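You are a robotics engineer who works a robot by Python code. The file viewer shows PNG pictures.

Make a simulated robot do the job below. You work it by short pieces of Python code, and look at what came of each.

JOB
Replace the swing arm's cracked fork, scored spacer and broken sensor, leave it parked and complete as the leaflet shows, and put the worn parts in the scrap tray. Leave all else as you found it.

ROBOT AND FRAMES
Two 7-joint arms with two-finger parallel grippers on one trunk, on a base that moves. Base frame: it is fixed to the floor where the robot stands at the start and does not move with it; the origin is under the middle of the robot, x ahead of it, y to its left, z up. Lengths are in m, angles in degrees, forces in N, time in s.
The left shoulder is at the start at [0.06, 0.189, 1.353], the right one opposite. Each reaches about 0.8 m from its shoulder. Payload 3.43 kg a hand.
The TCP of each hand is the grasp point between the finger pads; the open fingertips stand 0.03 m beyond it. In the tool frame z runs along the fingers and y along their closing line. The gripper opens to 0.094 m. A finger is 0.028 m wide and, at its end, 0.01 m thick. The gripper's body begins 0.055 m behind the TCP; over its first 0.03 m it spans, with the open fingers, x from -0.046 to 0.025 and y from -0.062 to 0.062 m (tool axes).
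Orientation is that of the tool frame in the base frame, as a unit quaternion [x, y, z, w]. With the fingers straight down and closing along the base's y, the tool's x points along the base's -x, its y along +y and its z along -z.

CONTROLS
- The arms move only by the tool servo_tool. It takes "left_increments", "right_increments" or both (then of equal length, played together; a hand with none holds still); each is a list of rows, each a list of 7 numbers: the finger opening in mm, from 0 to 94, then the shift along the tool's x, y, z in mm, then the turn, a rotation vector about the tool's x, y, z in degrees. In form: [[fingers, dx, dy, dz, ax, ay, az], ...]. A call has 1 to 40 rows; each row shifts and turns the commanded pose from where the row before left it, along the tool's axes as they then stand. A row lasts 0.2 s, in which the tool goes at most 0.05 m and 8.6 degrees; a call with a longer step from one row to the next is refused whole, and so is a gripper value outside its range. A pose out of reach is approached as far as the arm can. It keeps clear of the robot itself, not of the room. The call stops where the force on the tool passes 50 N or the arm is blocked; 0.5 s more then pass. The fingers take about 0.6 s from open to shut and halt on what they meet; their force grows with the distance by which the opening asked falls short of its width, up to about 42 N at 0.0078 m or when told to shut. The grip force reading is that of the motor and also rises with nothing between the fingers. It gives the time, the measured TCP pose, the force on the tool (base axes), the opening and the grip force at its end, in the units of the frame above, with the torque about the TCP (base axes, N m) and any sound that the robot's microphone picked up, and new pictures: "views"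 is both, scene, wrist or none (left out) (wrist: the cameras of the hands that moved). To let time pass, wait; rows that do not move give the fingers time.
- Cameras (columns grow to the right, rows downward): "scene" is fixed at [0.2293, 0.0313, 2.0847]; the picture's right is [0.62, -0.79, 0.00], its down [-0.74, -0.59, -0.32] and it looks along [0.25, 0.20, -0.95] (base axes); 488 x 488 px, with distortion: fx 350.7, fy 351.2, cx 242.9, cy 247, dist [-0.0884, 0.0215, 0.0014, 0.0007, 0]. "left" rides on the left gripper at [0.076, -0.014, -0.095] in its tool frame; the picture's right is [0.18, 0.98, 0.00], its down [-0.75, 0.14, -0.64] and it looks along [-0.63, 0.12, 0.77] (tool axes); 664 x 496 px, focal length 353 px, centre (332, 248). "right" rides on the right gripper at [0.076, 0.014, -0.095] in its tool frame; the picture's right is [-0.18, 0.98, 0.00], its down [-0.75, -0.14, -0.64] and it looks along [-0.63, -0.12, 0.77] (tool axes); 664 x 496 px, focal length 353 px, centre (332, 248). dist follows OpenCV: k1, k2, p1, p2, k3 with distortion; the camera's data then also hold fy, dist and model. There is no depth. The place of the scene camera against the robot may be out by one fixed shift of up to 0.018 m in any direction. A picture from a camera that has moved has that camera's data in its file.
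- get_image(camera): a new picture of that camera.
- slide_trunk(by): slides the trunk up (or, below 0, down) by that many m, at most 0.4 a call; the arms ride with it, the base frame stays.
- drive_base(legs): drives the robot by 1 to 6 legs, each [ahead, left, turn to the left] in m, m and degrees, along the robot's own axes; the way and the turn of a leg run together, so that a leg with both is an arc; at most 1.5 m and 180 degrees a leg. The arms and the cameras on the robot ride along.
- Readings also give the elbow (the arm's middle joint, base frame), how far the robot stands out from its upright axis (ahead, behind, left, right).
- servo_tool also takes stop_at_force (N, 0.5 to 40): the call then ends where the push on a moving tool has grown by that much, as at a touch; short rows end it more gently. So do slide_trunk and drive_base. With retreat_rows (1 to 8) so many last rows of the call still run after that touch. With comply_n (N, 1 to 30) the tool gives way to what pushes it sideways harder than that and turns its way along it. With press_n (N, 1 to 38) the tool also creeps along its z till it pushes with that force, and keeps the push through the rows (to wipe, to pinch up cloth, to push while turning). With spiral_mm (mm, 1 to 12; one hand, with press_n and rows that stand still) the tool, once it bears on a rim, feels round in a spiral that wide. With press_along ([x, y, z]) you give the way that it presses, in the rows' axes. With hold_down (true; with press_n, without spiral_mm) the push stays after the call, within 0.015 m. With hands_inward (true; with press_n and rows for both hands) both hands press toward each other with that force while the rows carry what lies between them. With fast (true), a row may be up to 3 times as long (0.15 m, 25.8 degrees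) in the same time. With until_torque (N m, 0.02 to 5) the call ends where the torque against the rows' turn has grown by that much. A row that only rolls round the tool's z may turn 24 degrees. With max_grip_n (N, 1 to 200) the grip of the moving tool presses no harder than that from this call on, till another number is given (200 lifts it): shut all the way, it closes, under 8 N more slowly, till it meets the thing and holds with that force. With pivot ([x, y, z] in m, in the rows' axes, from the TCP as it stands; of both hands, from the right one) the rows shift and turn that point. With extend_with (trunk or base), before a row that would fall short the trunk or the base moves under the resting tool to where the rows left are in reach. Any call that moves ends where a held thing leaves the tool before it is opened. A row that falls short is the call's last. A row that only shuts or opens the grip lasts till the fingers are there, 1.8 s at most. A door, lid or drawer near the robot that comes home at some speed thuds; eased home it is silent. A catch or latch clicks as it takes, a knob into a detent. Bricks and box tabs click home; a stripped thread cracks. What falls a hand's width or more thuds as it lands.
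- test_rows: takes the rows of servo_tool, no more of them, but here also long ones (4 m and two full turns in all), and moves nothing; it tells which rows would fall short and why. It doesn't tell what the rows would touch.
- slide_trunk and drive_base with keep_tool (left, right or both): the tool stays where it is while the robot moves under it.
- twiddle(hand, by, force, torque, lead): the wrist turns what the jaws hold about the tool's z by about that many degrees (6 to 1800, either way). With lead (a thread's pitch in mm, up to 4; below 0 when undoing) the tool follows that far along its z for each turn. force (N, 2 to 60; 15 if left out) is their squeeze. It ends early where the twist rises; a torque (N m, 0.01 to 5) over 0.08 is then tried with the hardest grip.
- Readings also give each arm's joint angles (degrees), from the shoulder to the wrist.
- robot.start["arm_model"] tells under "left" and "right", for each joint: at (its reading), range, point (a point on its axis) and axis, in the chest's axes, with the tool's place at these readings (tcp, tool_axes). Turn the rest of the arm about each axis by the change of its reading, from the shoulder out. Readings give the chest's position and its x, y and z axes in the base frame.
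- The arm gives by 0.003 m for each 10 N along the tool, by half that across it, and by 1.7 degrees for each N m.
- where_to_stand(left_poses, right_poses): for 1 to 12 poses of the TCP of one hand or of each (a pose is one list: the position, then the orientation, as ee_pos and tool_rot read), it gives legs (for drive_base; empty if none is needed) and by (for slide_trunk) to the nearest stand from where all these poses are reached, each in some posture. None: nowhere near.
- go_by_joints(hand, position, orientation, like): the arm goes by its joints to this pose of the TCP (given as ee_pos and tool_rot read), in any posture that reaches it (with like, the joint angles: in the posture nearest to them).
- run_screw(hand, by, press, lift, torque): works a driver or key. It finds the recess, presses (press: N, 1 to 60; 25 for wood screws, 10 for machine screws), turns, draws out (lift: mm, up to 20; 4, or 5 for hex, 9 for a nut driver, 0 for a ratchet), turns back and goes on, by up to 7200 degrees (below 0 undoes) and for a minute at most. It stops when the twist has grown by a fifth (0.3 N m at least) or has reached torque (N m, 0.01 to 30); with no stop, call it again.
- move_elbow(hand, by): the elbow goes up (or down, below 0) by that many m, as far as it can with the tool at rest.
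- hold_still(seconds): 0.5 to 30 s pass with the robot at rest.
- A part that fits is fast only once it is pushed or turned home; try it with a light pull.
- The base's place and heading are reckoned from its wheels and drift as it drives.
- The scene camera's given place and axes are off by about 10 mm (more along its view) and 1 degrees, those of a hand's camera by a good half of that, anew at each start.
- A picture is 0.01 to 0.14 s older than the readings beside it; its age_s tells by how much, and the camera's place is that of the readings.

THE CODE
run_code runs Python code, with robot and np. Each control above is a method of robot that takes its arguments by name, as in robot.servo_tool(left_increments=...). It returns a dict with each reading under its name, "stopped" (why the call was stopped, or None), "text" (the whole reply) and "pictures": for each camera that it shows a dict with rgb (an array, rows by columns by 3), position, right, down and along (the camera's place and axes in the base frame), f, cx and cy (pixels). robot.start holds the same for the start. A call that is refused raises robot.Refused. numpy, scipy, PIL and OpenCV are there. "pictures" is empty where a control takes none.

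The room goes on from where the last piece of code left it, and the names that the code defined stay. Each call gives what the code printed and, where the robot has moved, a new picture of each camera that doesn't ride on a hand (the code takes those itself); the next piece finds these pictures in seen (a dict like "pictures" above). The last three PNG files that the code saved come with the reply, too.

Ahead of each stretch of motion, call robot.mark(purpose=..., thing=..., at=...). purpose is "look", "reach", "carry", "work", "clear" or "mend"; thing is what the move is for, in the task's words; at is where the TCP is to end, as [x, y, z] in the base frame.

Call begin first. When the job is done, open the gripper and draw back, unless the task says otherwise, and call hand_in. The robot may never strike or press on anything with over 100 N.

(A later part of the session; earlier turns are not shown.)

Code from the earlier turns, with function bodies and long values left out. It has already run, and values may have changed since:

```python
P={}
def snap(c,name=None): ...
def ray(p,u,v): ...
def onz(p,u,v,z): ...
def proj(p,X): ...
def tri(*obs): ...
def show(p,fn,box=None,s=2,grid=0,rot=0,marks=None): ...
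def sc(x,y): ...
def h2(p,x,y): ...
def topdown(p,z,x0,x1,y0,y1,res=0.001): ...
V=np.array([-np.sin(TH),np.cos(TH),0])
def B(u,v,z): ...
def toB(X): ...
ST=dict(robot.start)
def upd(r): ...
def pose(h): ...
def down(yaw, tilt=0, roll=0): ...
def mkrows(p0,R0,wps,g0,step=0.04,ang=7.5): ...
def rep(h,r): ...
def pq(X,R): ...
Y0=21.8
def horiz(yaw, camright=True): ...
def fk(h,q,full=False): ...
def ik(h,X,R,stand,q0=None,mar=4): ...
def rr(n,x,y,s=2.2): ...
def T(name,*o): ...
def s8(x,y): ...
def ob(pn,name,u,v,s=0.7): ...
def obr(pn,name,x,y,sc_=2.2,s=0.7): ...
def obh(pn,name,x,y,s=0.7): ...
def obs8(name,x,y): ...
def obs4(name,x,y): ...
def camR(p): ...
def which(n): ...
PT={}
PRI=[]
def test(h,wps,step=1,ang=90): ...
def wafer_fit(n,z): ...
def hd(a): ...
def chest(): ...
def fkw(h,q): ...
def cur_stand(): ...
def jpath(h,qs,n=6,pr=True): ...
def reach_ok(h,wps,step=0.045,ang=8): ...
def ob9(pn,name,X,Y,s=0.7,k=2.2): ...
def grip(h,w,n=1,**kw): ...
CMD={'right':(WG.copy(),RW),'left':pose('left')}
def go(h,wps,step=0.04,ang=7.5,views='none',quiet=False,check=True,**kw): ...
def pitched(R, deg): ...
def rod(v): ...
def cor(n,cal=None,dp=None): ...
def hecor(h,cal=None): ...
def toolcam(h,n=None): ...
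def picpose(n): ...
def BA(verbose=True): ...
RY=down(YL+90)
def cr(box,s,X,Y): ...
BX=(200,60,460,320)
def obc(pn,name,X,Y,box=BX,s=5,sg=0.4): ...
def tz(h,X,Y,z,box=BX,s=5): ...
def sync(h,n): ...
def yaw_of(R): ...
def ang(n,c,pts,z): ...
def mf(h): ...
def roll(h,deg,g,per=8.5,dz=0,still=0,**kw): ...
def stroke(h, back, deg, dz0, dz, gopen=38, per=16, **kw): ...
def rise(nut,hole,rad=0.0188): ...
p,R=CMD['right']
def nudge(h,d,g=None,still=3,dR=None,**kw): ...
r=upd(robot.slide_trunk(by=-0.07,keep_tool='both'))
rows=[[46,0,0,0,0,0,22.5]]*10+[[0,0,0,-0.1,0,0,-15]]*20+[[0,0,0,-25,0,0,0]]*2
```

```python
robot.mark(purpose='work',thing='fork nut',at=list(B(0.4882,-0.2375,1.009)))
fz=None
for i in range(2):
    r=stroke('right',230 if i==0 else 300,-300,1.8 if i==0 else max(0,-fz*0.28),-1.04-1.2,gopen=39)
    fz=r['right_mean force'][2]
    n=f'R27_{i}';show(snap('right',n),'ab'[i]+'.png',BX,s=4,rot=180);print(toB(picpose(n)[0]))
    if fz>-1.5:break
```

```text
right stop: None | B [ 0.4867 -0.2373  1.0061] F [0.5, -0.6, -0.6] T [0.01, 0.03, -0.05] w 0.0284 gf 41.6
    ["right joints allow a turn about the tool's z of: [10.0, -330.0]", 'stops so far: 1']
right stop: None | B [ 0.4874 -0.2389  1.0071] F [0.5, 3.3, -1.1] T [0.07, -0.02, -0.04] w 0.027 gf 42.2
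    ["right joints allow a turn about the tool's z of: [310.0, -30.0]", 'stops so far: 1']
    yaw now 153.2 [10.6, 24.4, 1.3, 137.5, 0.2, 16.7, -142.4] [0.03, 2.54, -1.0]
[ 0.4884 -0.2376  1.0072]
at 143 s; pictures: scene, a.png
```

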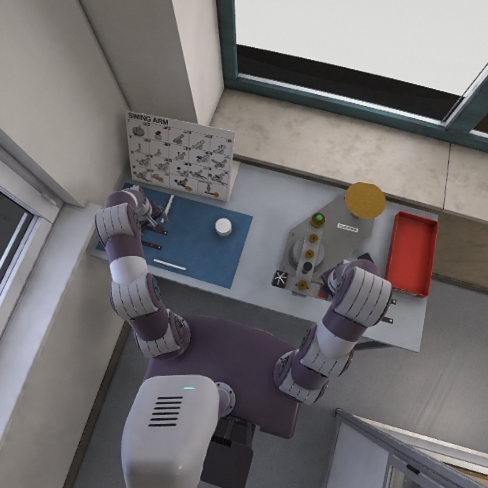

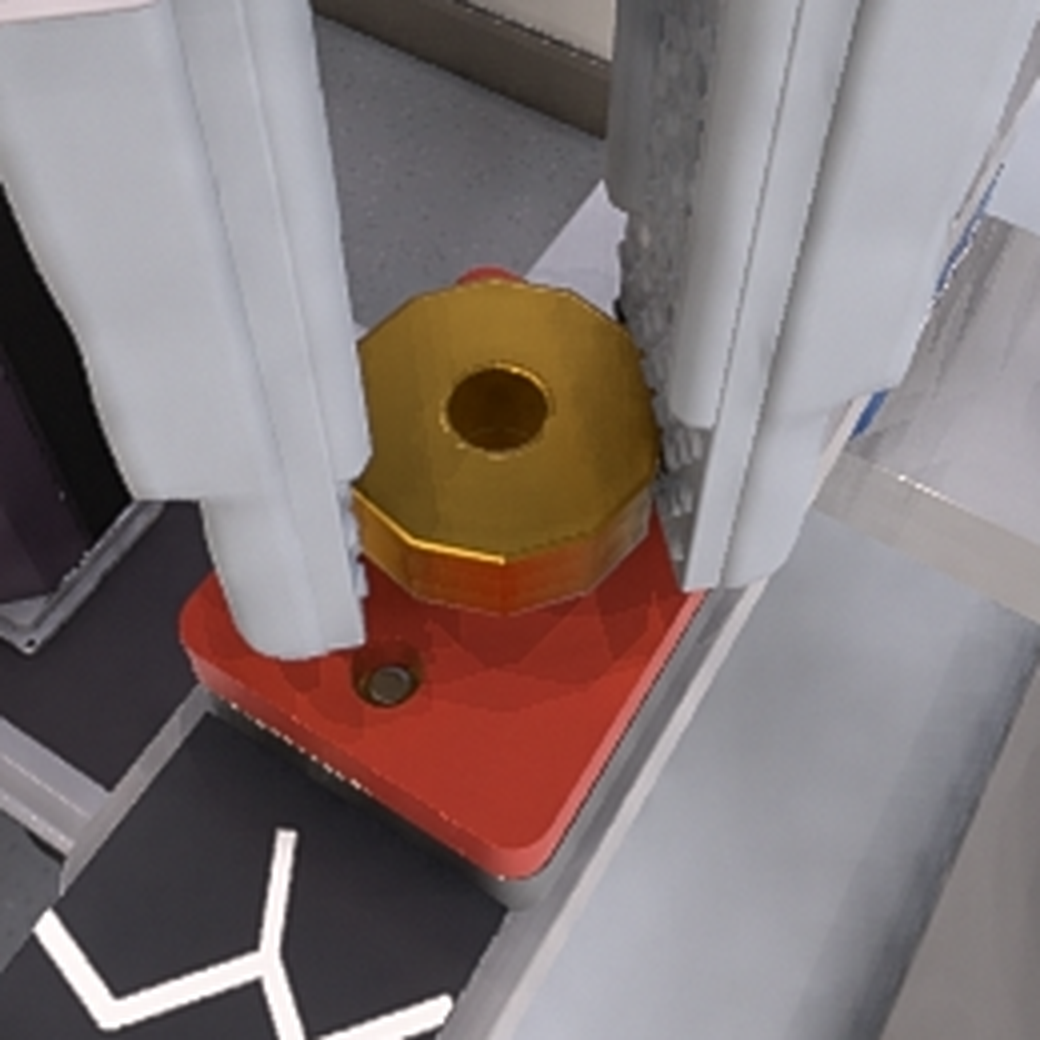

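```python
r=nudge('right',np.array([0,0.0003,0.0015]))
```

```text
right stop: None | B [ 0.4876 -0.2388  1.0072] F [0.7, -0.1, -7.3] T [0.03, -0.03, 0.03] w 0.027 gf 41.5
    ["right joints allow a turn about the tool's z of: [310.0, -30.0]", 'stops so far: 1']
    mean [-0.71, 0.56, -6.82]
at 144 s; pictures: scene
```

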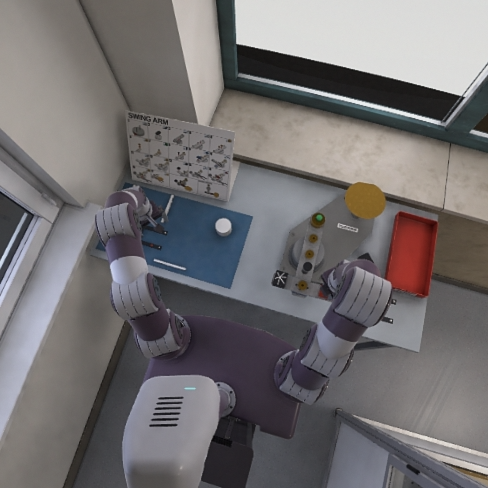

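```python
fz=-6.8;TOT=1335
for i in range(3):
    r=stroke('right',300,-300,max(0,-fz*0.25),-1.04-2.0,gopen=39);TOT+=300
    fz=r['right_mean force'][2]
    n=f'R28_{i}';show(snap('right',n),'abc'[i]+'.png',BX,s=3,rot=180);print(TOT,toB(picpose(n)[0]))
    if fz>-2.0:break
```

```text
right stop: None | B [ 0.487  -0.238   1.0077] F [-0.1, 1.1, 1.2] T [0.02, 0.05, -0.03] w 0.0283 gf 41.5
    ["right joints allow a turn about the tool's z of: [10.0, -330.0]", 'stops so far: 1']
right stop: None | B [ 0.4887 -0.2379  1.0119] F [-0.2, -0.5, -0.5] T [0.0, -0.02, 0.02] w 0.0283 gf 42.5
    ["right joints allow a turn about the tool's z of: [310.0, -30.0]", 'stops so far: 1']
    yaw now 153.3 [10.2, 17.2, 13.9, 130.3, -0.3, 18.4, -141.5] [-0.14, 0.09, -0.45]
1635 [ 0.489  -0.2368  1.011 ]
at 152 s; pictures: scene, a.png
```

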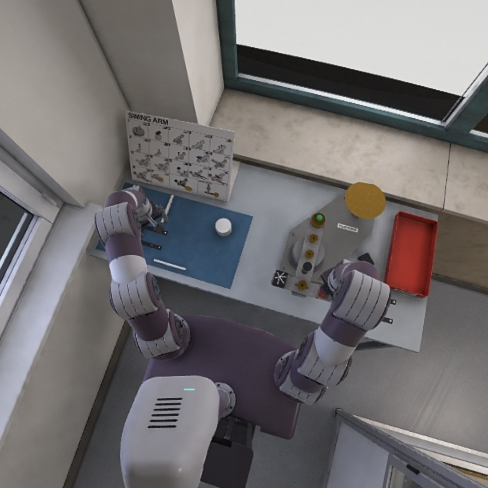

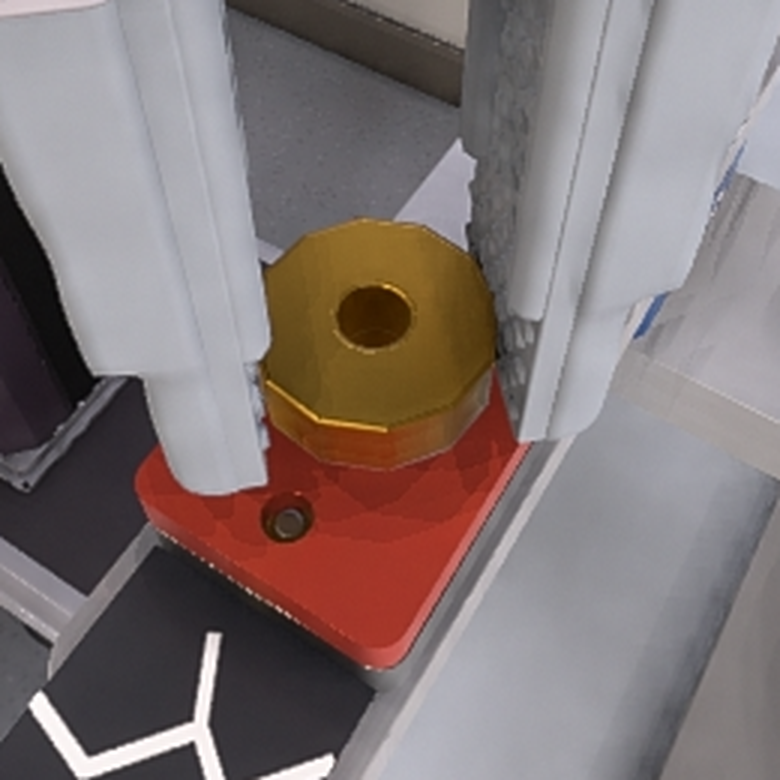

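```python
CMD['right']=(B(0.4886,-0.2374,1.0113),down(153.2))
N1=B(0.615,-0.325,0.8355)
robot.mark(purpose='carry',thing='fork nut',at=list(N1))
p,R=CMD['right']
r=go('right',[(p+[0,0,0.008],None,0)],step=0.004,stop_at_force=4)
if not r['stopped']:
    r=go('right',[(p+[0,0,0.03],None,0,0.015),(B(0.58,-0.30,1.03),RY,0),(B(0.615,-0.325,0.97),RY,0),(N1+[0,0,0.04],RY,0),(N1+[0,0,0.012],RY,0,0.02)])
    show(snap('right','R29'),'a.png',s=2.2,rot=180)
```

```text
right stop: None | B [ 0.4882 -0.2387  1.0197] F [-0.8, 0.1, 0.1] T [-0.03, -0.04, 0.01] w 0.0283 gf 42.0
    ["right joints allow a turn about the tool's z of: [310.0, -30.0]", 'stops so far: 1']
    meas-target mm [-0.4197 -1.2622  0.4   ] deg [-0.22  0.05 -0.02]
right stop: None | B [ 0.6161 -0.326   0.8476] F [1.4, -0.8, -0.6] T [0.03, 0.0, -0.01] w 0.0283 gf 42.3
    ["right joints allow a turn about the tool's z of: [280.0, -60.0]", 'stops so far: 1']
    meas-target mm [ 1.0894 -1.0101  0.1   ] deg [-0.07 -0.51 -0.26]
at 156 s; pictures: scene, a.png
```

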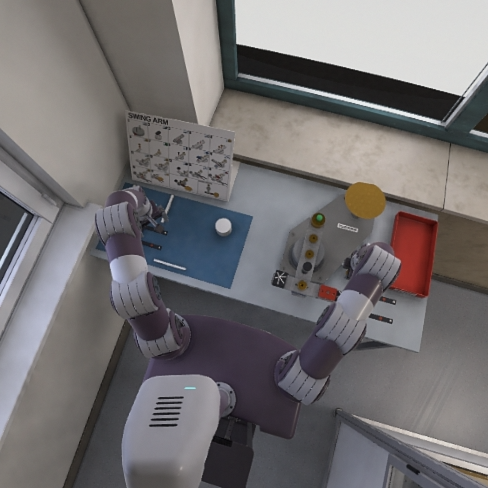

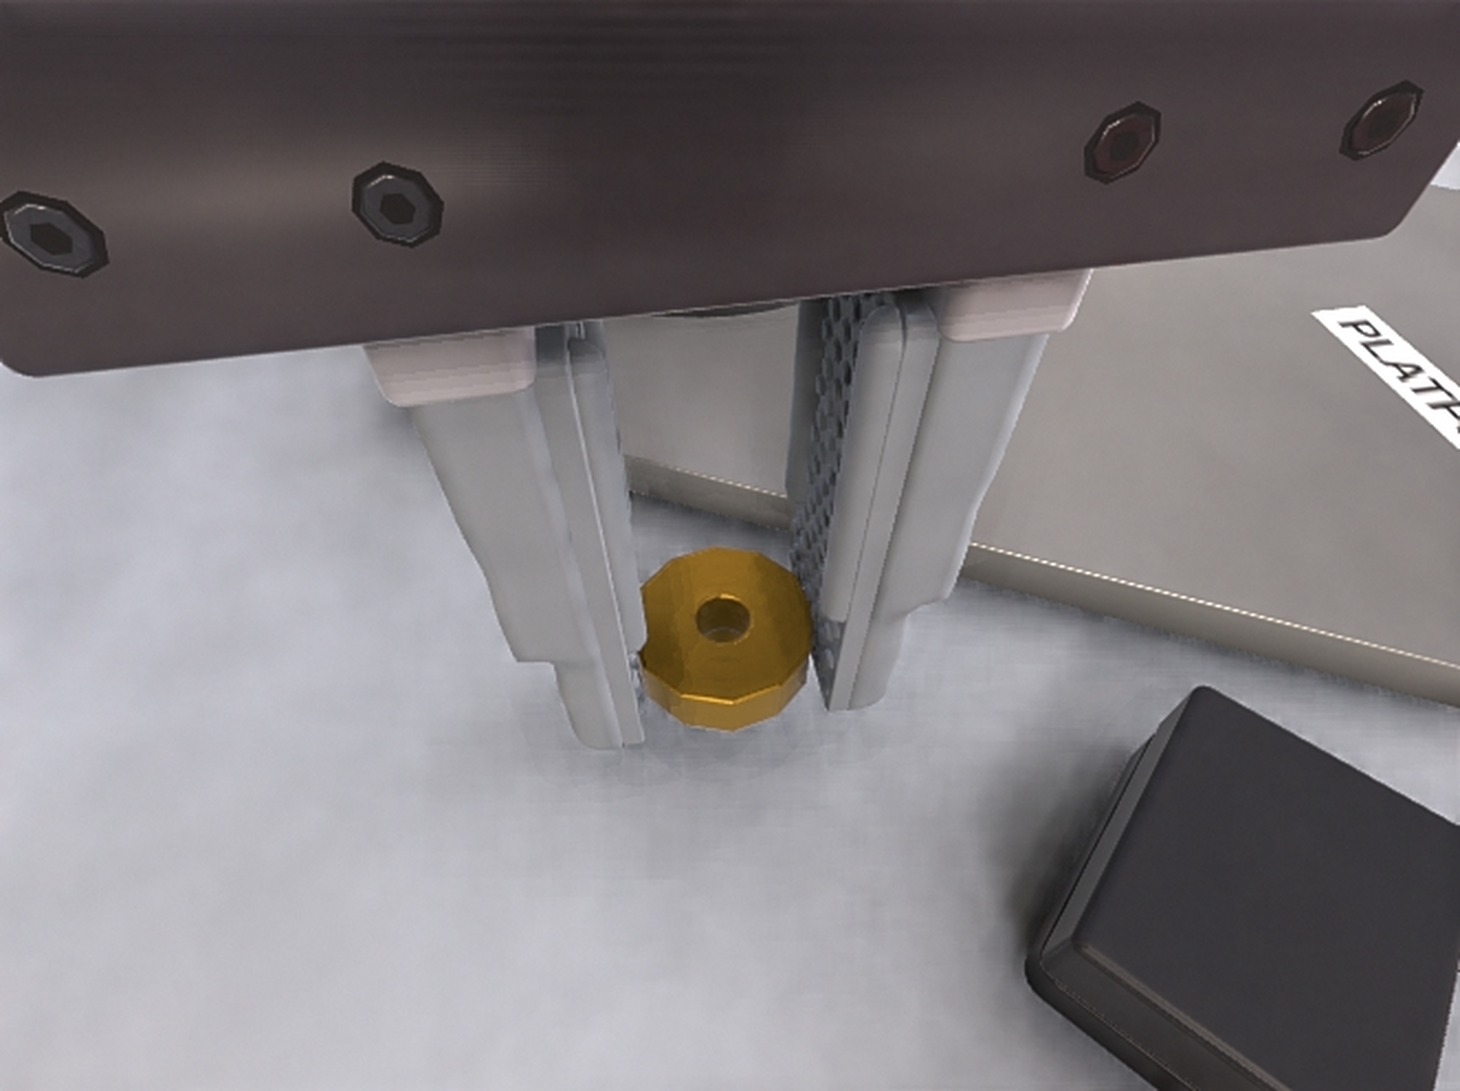

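```python
r=go('right',[(N1-[0,0,0.006],RY,0)],step=0.003,stop_at_force=3)
snap('right','R30');print(toB(picpose('R30')[0]))
N1m=(pose('right')[0]+picpose('R30')[0])/2;N1m[:2]=N1[:2];CMD['right']=(N1m,RY)
CG=B(0.4884,-0.2375,0.993)
robot.mark(purpose='clear',thing='fork nut',at=list(N1m+[0,0,0.04]))
r=go('right',[(N1m,RY,42),(N1m+[0,0,0.04],RY,46,0.02)])
snap('right','R31')
robot.mark(purpose='reach',thing='clamp plate',at=list(CG))
r=go('right',[(B(0.61,-0.32,0.97),RY,54),(B(0.57,-0.29,1.035),RY,54),(CG+[0,0,0.03],RY,54)])
show(snap('right','R32'),'a.png',BX,s=5,rot=180);print(toB(picpose('R32')[0]))
show(P['R31'],'b.png',s=2.2,rot=180)
```

```text
right stop: stopped in row 6 (right hand): the force on the tool changed by as much as was asked; the commanded pose now lies on the row's line, as far along as the tool got | B [ 0.6144 -0.3256  0.834 ] F [-0.9, -0.3, -1.5] T [0.0, 0.01, 0.0] w 0.0283 gf 42.1
    ["right joints allow a turn about the tool's z of: [280.0, -60.0]", 'stops so far: 1', "stopped in row 6 (right hand): the force on the tool changed by as much as was asked; the commanded pose now lies on the row's line, as far along as the tool got"]
    meas-target mm [-0.5633 -0.5645  4.5   ] deg [ 0.09 -0.48 -0.26]
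[ 0.6131 -0.327   0.8325]
right stop: None | B [ 0.6179 -0.3269  0.8702] F [0.3, 0.5, 0.0] T [0.02, 0.03, 0.01] w 0.0463 gf 0.1
    ["right joints allow a turn about the tool's z of: [280.0, -60.0]", 'stops so far: 1']
    meas-target mm [ 2.8721 -1.9386 -3.0503] deg [-0.01 -0.41 -0.26]
right stop: None | B [ 0.4888 -0.2384  1.0202] F [-0.2, 0.2, -0.5] T [-0.03, 0.03, -0.01] w 0.0542 gf 0.1
    ["right joints allow a turn about the tool's z of: [270.0, -70.0]", 'stops so far: 1']
    meas-target mm [ 0.4303 -0.8836 -2.8   ] deg [ 0.12 -0.22 -0.26]
[ 0.4862 -0.2384  1.0217]
at 162 s; pictures: scene, a.png, b.png
```

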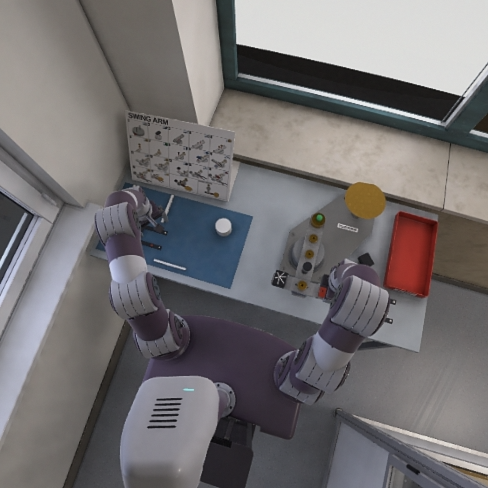

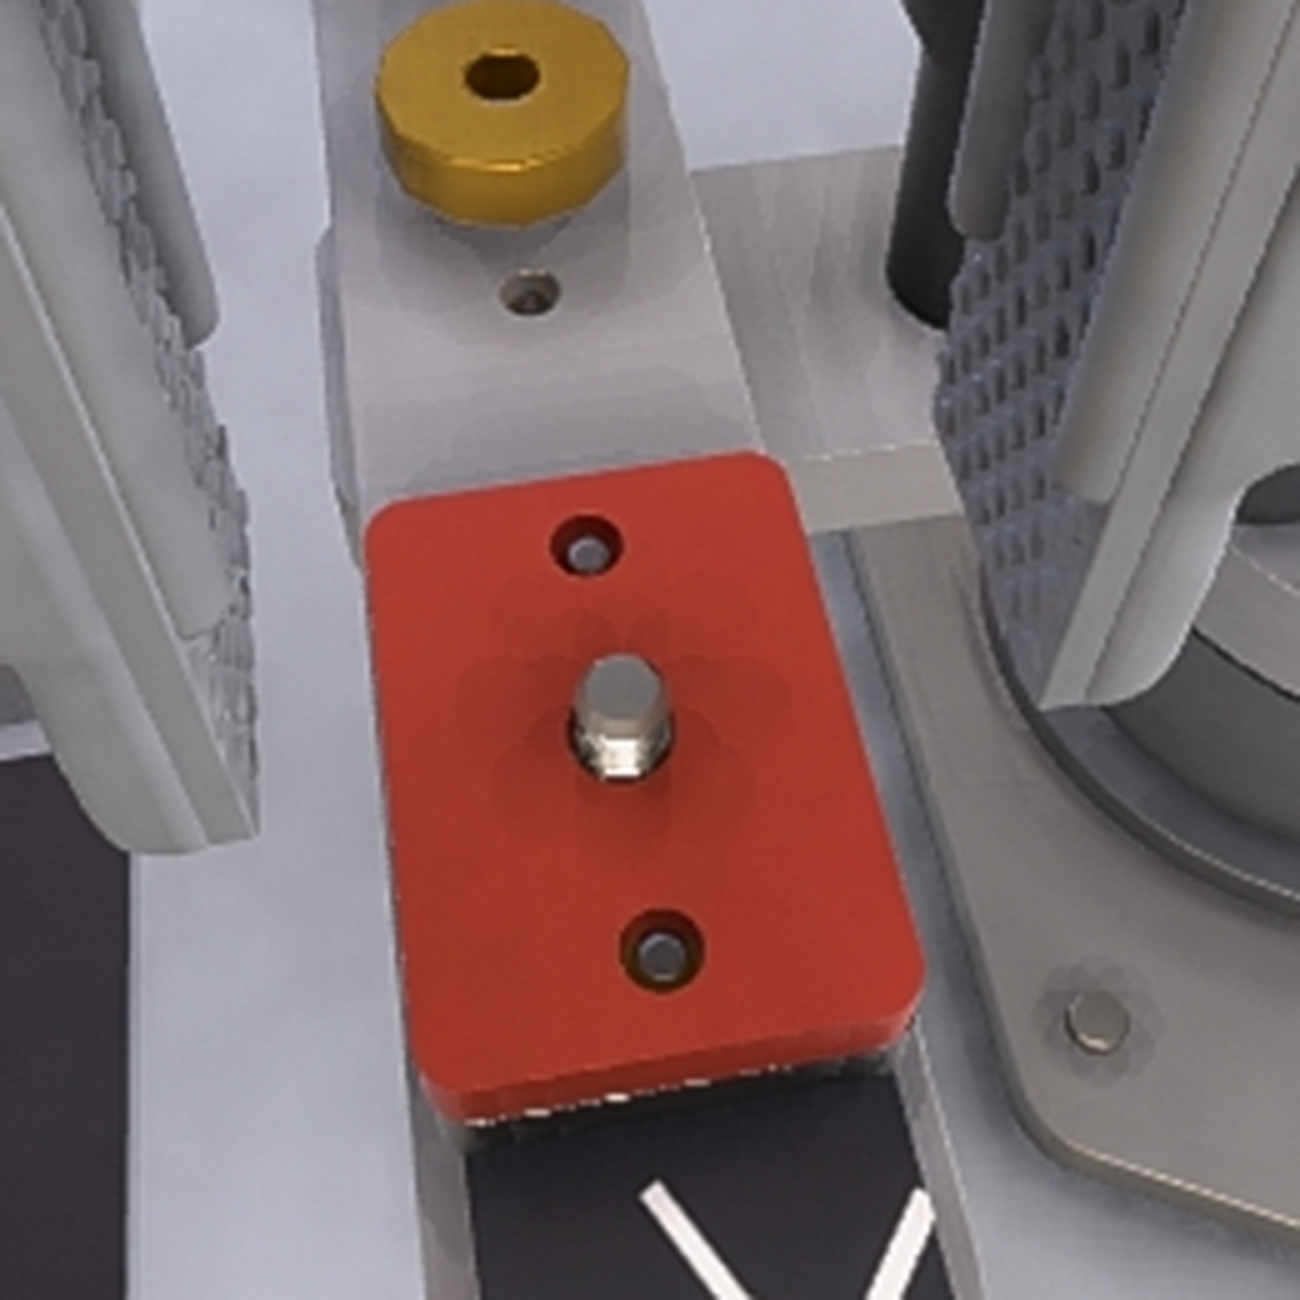

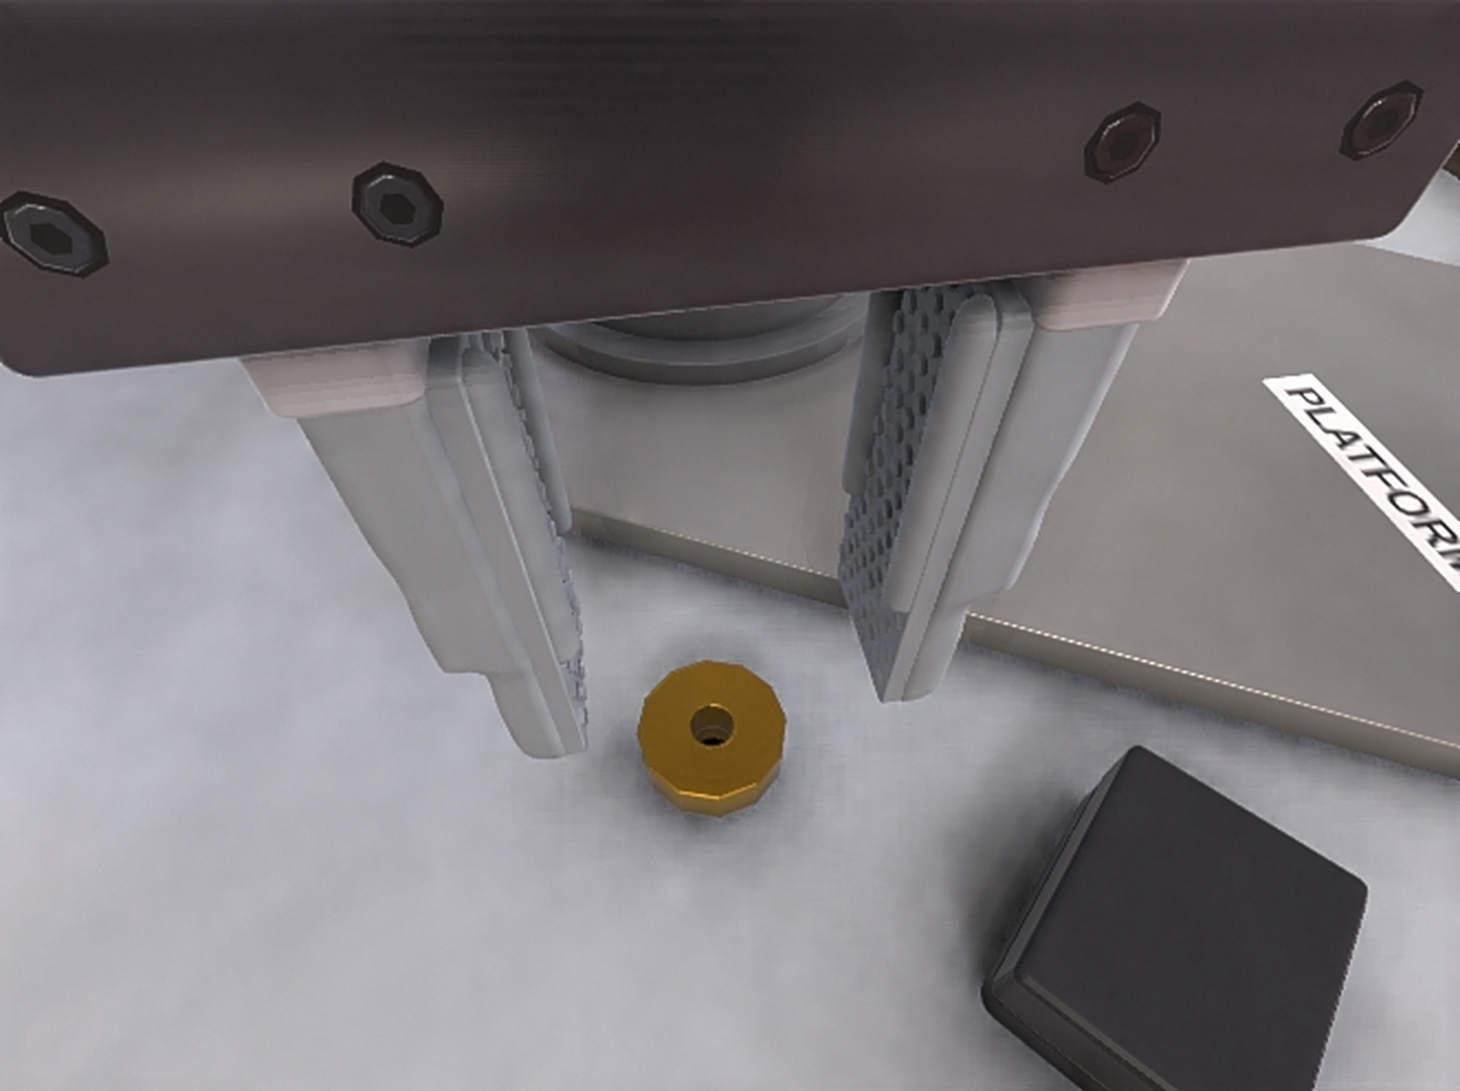

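```python
obc('R32','ch1',586,545);obc('R32','ch2',662,951);obc('R32','lh2',530,293);obc('R32','lnut',502,76);obc('R32','sFR',1098,1021,sg=.7);obc('R32','fstud',620,689,sg=.5)
PRI.append(lambda d:(d['ch1'][2]-d['ch2'][2])/0.0002)
BA()
p,R=picpose('R32');print(toB(p),(R*RY.inv()).as_rotvec(degrees=True))
for n in('ch1','ch2','lh2','lnut','fnut'):print(n,toB(PT[n]),R.inv().apply(PT[n]-p)*1000)
c=(PT['ch1']+PT['ch2'])/2;d=PT['ch1']-PT['ch2'];print('centre',toB(c),'dir',np.degrees(np.arctan2(d[1],d[0])))
d=PT['lnut']-PT['fnut'];print('dir nuts',np.degrees(np.arctan2(d[1],d[0])),np.linalg.norm(d[:2]))
o,dd=ray(cor('R32'),*cr(BX,5,620,689));t=((c-o)@V)/(dd@V);print('stud top',toB(o+t*dd))
```

```text
cost 49.5 484 bad [('R5', 'sBB', array([-0.5,  1.6]))]
left [ 0.0788 -0.3597 -0.8   ] [ 0.502   0.1539 -0.0433]
right [-2.0923  0.172  11.6999] [ 0.9022  0.4646 -0.3796]
scene [-8.5884  4.2375 -9.8269] [-0.5775 -0.7304  0.8731]
odo [ 0.0017  0.0001 -0.001 ] [ 0.0003  0.0007 -0.0016] {'s1': array([ 0.0245,  0.0393, -0.0645]), 's2': array([ 0.0244,  0.0217, -0.0644]), 't1': array([0.0137, 0.0477, 0.0284]), 't2': array([-0.0135,  0.0475,  0.0282])}
[ 0.4882 -0.238   1.021 ] [ 0.2514 -0.0915 -0.2999]
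ch1 [ 0.4884 -0.2184  0.9702] [-19.4583   0.201   50.8392]
ch2 [ 0.4879 -0.2566  0.9702] [18.8092  0.1474 50.7228]
lh2 [ 0.4892 -0.1721  0.9533] [-65.6531   0.2012  67.8759]
lnut [ 0.49   -0.1524  0.9692] [-85.4124  -0.2678  52.0417]
fnut [ 0.4881 -0.2376  0.9852] [-0.221   0.2309 35.825 ]
centre [ 0.4882 -0.2375  0.9702] dir 110.98019158764824
dir nuts 110.53178036575517 0.0852497381681815
stud top [ 0.4881 -0.2375  0.9777]
at 162 s; pictures: none, as the robot has not moved
```

```python
def sync(h,n): CMD[h]=picpose(n)
sync('right','R32');RY=down(110.8)
CG=B(0.4882,-0.2375,0.9932)
r=go('right',[(CG+[0,0,0.012],RY,50,0.02),(CG,RY,50,0.006)])
show(snap('right','R33'),'a.png',BX,s=5,rot=180);print(toB(picpose('R33')[0]))
r=grip('right',0)
show(snap('right','R34'),'b.png',BX,s=5,rot=180);print(toB(picpose('R34')[0]))
```

```text
right stop: None | B [ 0.4869 -0.2367  0.9931] F [-0.3, -0.6, 0.6] T [0.02, 0.04, 0.04] w 0.0503 gf 0.1
    ["right joints allow a turn about the tool's z of: [270.0, -70.0]", 'stops so far: 1']
    meas-target mm [-1.301   0.7504 -0.1   ] deg [-0.29 -0.22  0.14]
[ 0.4864 -0.2373  0.9942]
right stop: None | B [ 0.4874 -0.2367  0.9932] F [1.5, 1.7, 1.6] T [0.03, -0.04, -0.04] w 0.0386 gf 41.6
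    ["right joints allow a turn about the tool's z of: [270.0, -70.0]", 'stops so far: 1']
[ 0.4873 -0.2379  0.9936]
at 163 s; pictures: scene, a.png, b.png
```

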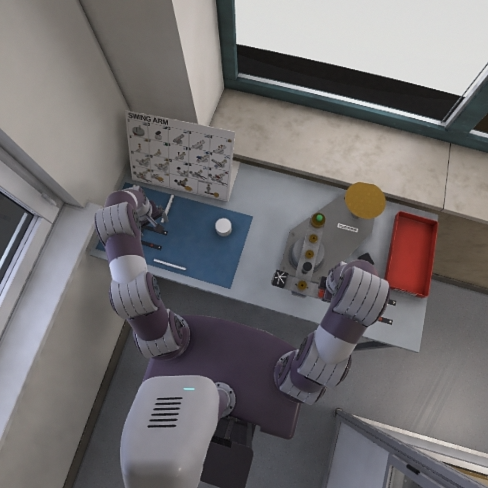

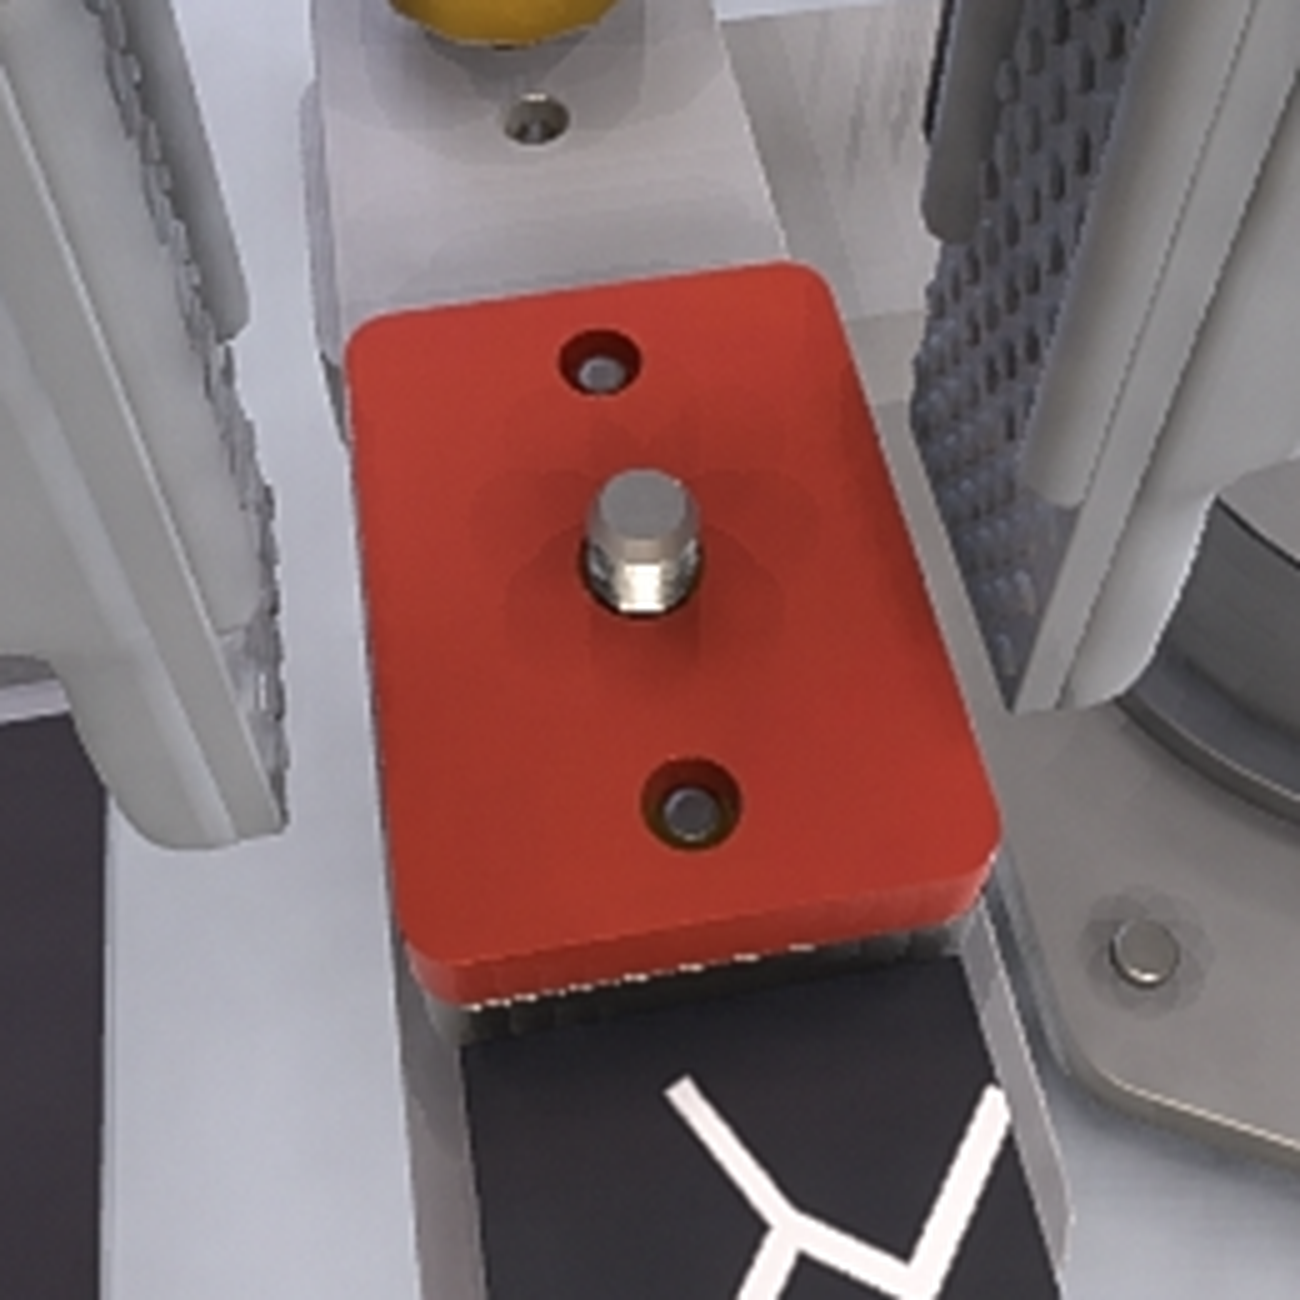

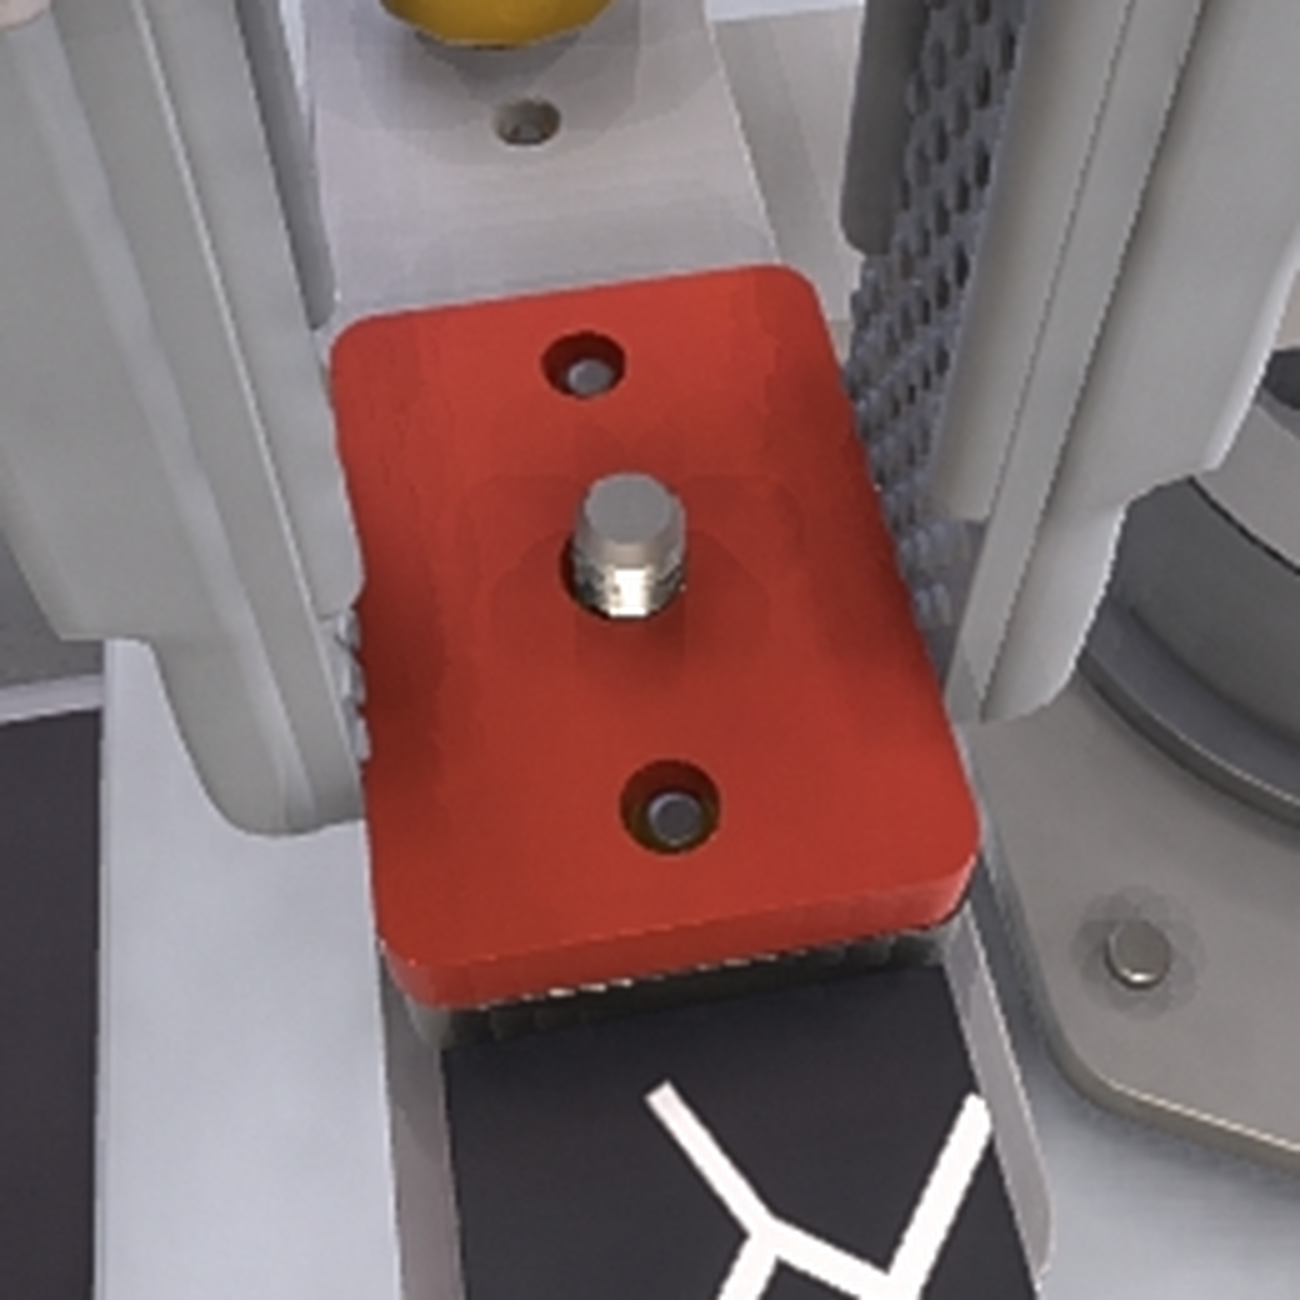

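```python
C1=B(0.605,-0.41,0.8325)
robot.mark(purpose='carry',thing='clamp plate',at=list(C1))
r=go('right',[(CG+B(0.001,0,0.002),RY,0),(CG+B(0.001,0,0.021),RY,0)],step=0.004,stop_at_force=6)
show(snap('right','R35'),'a.png',BX,s=5,rot=180)
if not r['stopped']:
    r=go('right',[(CG+B(0.02,-0.02,0.04),RY,0,0.025),(B(0.59,-0.38,1.02),RY,0),(B(0.605,-0.41,0.96),RY,0),(C1+[0,0,0.04],RY,0),(C1+[0,0,0.006],RY,0,0.02)])
    r=go('right',[(C1-[0,0,0.008],RY,0)],step=0.003,stop_at_force=3)
    show(snap('right','R36'),'b.png',s=2.2,rot=180);print(toB(picpose('R36')[0]))
```

```text
right stop: None | B [ 0.4893 -0.237   1.0149] F [-0.7, 0.1, 0.3] T [0.02, -0.02, -0.01] w 0.0386 gf 41.8
    ["right joints allow a turn about the tool's z of: [270.0, -70.0]", 'stops so far: 1']
    meas-target mm [0.0945 0.5462 0.7   ] deg [-0.29 -0.22  0.07]
right stop: None | B [ 0.6066 -0.4102  0.8406] F [0.2, 1.0, -0.3] T [-0.02, 0.01, -0.02] w 0.0386 gf 42.1
    ["right joints allow a turn about the tool's z of: [290.0, -50.0]", 'stops so far: 1']
    meas-target mm [ 1.6396 -0.2232  2.1   ] deg [-0.29 -0.22  0.07]
right stop: stopped in row 5 (right hand): the force on the tool changed by as much as was asked; the commanded pose now lies on the row's line, as far along as the tool got | B [ 0.6063 -0.4121  0.8303] F [0.6, 0.7, 0.3] T [0.01, 0.0, -0.02] w 0.0386 gf 42.4
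    ["right joints allow a turn about the tool's z of: [290.0, -50.0]", 'stops so far: 1', "stopped in row 5 (right hand): the force on the tool changed by as much as was asked; the commanded pose now lies on the row's line, as far along as the tool got"]
    meas-target mm [ 1.3054 -2.1359  5.8   ] deg [-0.29 -0.22  0.07]
[ 0.6048 -0.4099  0.8314]
at 170 s; pictures: scene, a.png, b.png
```

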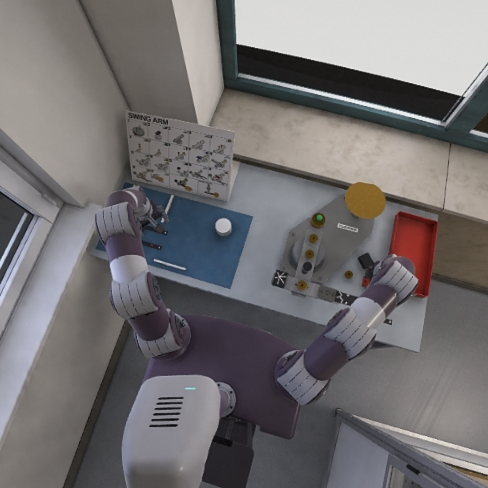

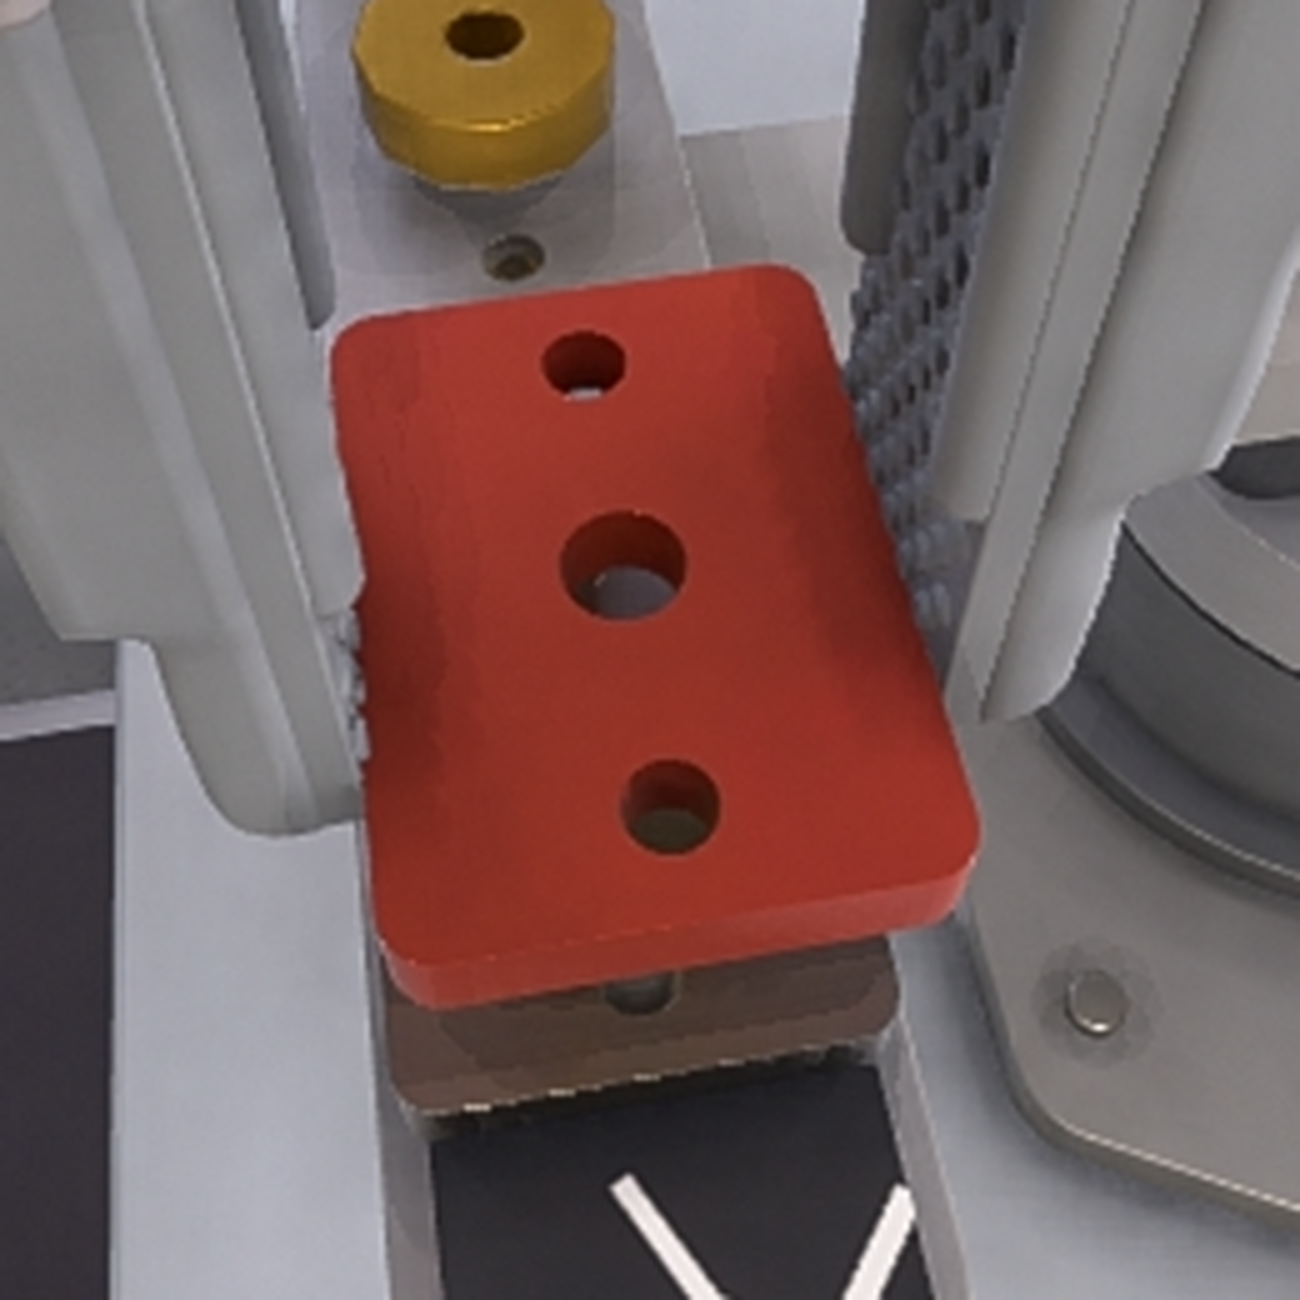

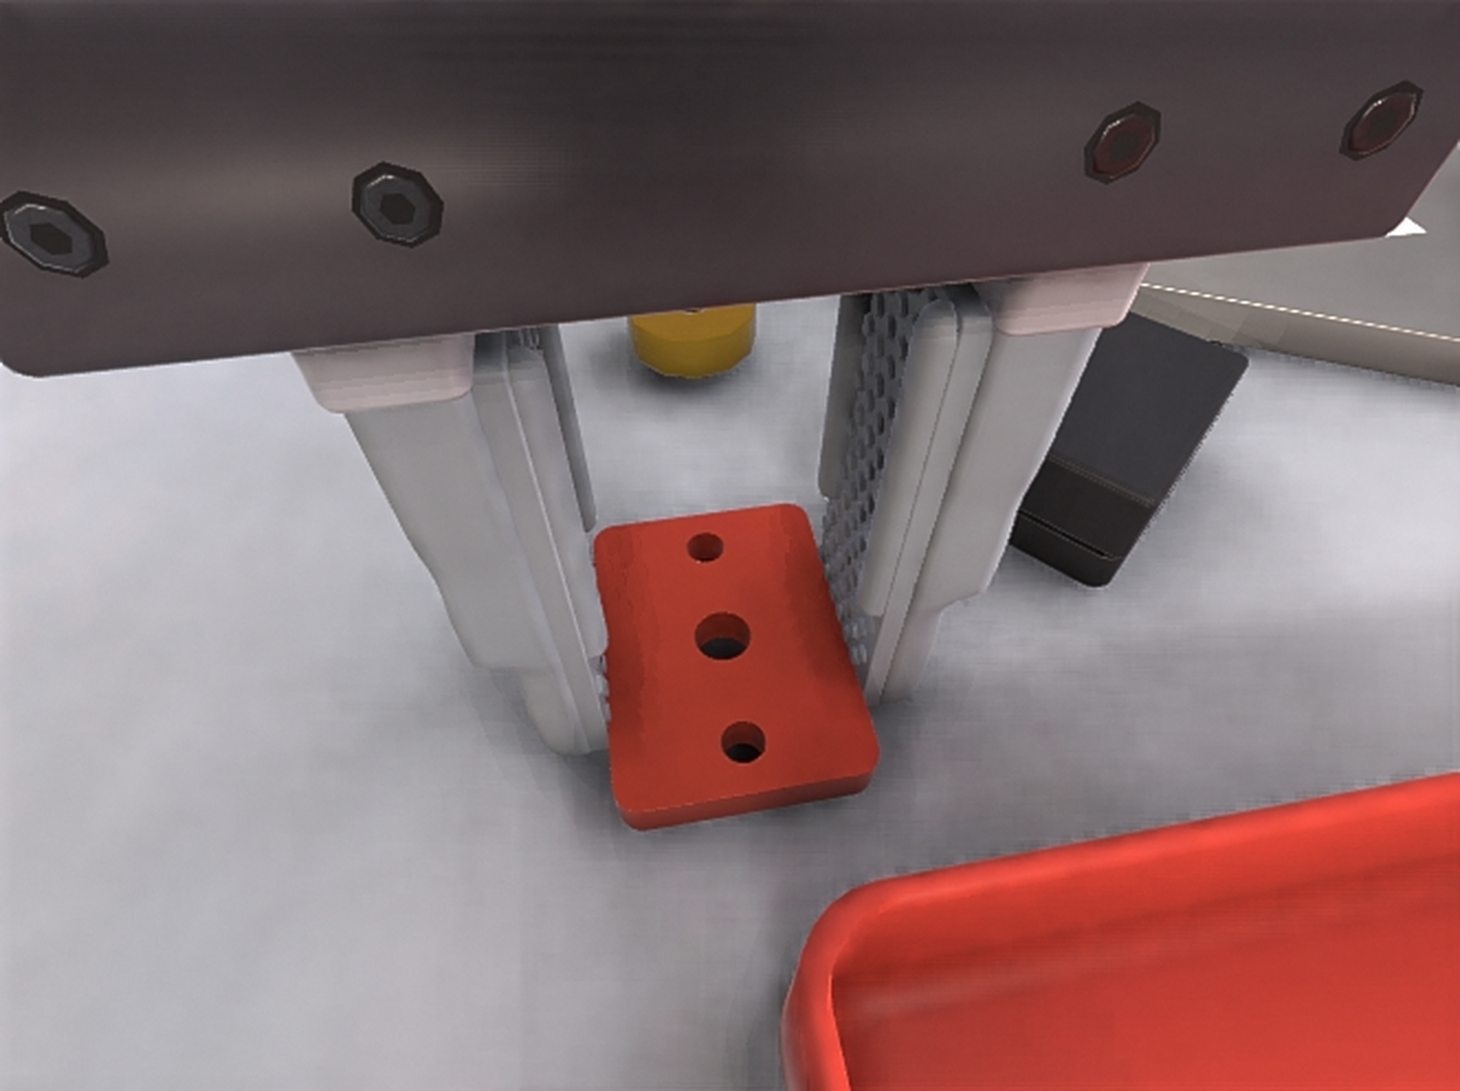

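```python
C1m=B(0.6055,-0.4105,0.8308);CMD['right']=(C1m,picpose('R36')[1])
robot.mark(purpose='clear',thing='clamp plate',at=list(C1m+[0,0,0.04]))
r=go('right',[(C1m,None,52),(C1m+[0,0,0.04],RY,54,0.02)])
snap('right','R37')
def r9(n,X,Y,k=2.2): return (cor(n),664-Y/k-.5,X/k-.5)
def s8c(x,y): return (cor('S0'),260+x/8-.5,180+y/8-.5)
for nm,a_,b_ in(('NL',(528,1120),(992,843)),('FL',(384,928),(1108,255)),('FR',(555,878),(1423,337)),('NR',(803,1005),(1338,935))):T(nm,r9('R10',*a_),s8c(*b_))
st=cur_stand();print(st)
for tilt in(8,12,16):
    for X in(B(0.68,-0.525,0.835),B(0.68,-0.525,0.90)):
        e,q=ik('right',X,down(Y0,tilt),st);print(tilt,toB(X),round(e,1),q.round(0))
show(P['R37'],'a.png',s=2.2,rot=180)
```

```text
right stop: None | B [ 0.6047 -0.4128  0.871 ] F [0.2, 0.3, 0.6] T [0.0, 0.02, -0.01] w 0.0539 gf 0.1
    ["right joints allow a turn about the tool's z of: [290.0, -50.0]", 'stops so far: 1']
    meas-target mm [-0.8473 -2.2673  0.2   ] deg [0.22 0.12 0.14]
NL [ 0.5981 -0.4545  0.844 ] [2.609 2.609]
FL [ 0.9084 -0.4677  0.8359] [1.3348 1.3348]
FR [ 0.9077 -0.6229  0.8374] [1.5406 1.5406]
NR [ 0.5992 -0.6134  0.8424] [1.0232 1.0232]
(np.float64(0.15678252966450343), np.float64(0.001805101658937691), np.float64(21.63648866520689), np.float64(1.1922))
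8 [ 0.68  -0.525  0.835] 0.0 [ 38.  84.   6.  38.   7.  46. -42.]
8 [ 0.68  -0.525  0.9  ] 0.0 [ 38.  70.  13.  42.   6.  49. -42.]
12 [ 0.68  -0.525  0.835] 0.0 [ 38.  81.   6.  45.  12.  39. -47.]
12 [ 0.68  -0.525  0.9  ] 0.0 [ 38.  66.  17.  45.  11.  43. -46.]
16 [ 0.68  -0.525  0.835] 0.0 [ 39.  76.  13.  45.  18.  34. -54.]
16 [ 0.68  -0.525  0.9  ] 0.0 [ 39.  63.  22.  46.  16.  38. -52.]
at 172 s; pictures: scene, a.png
```

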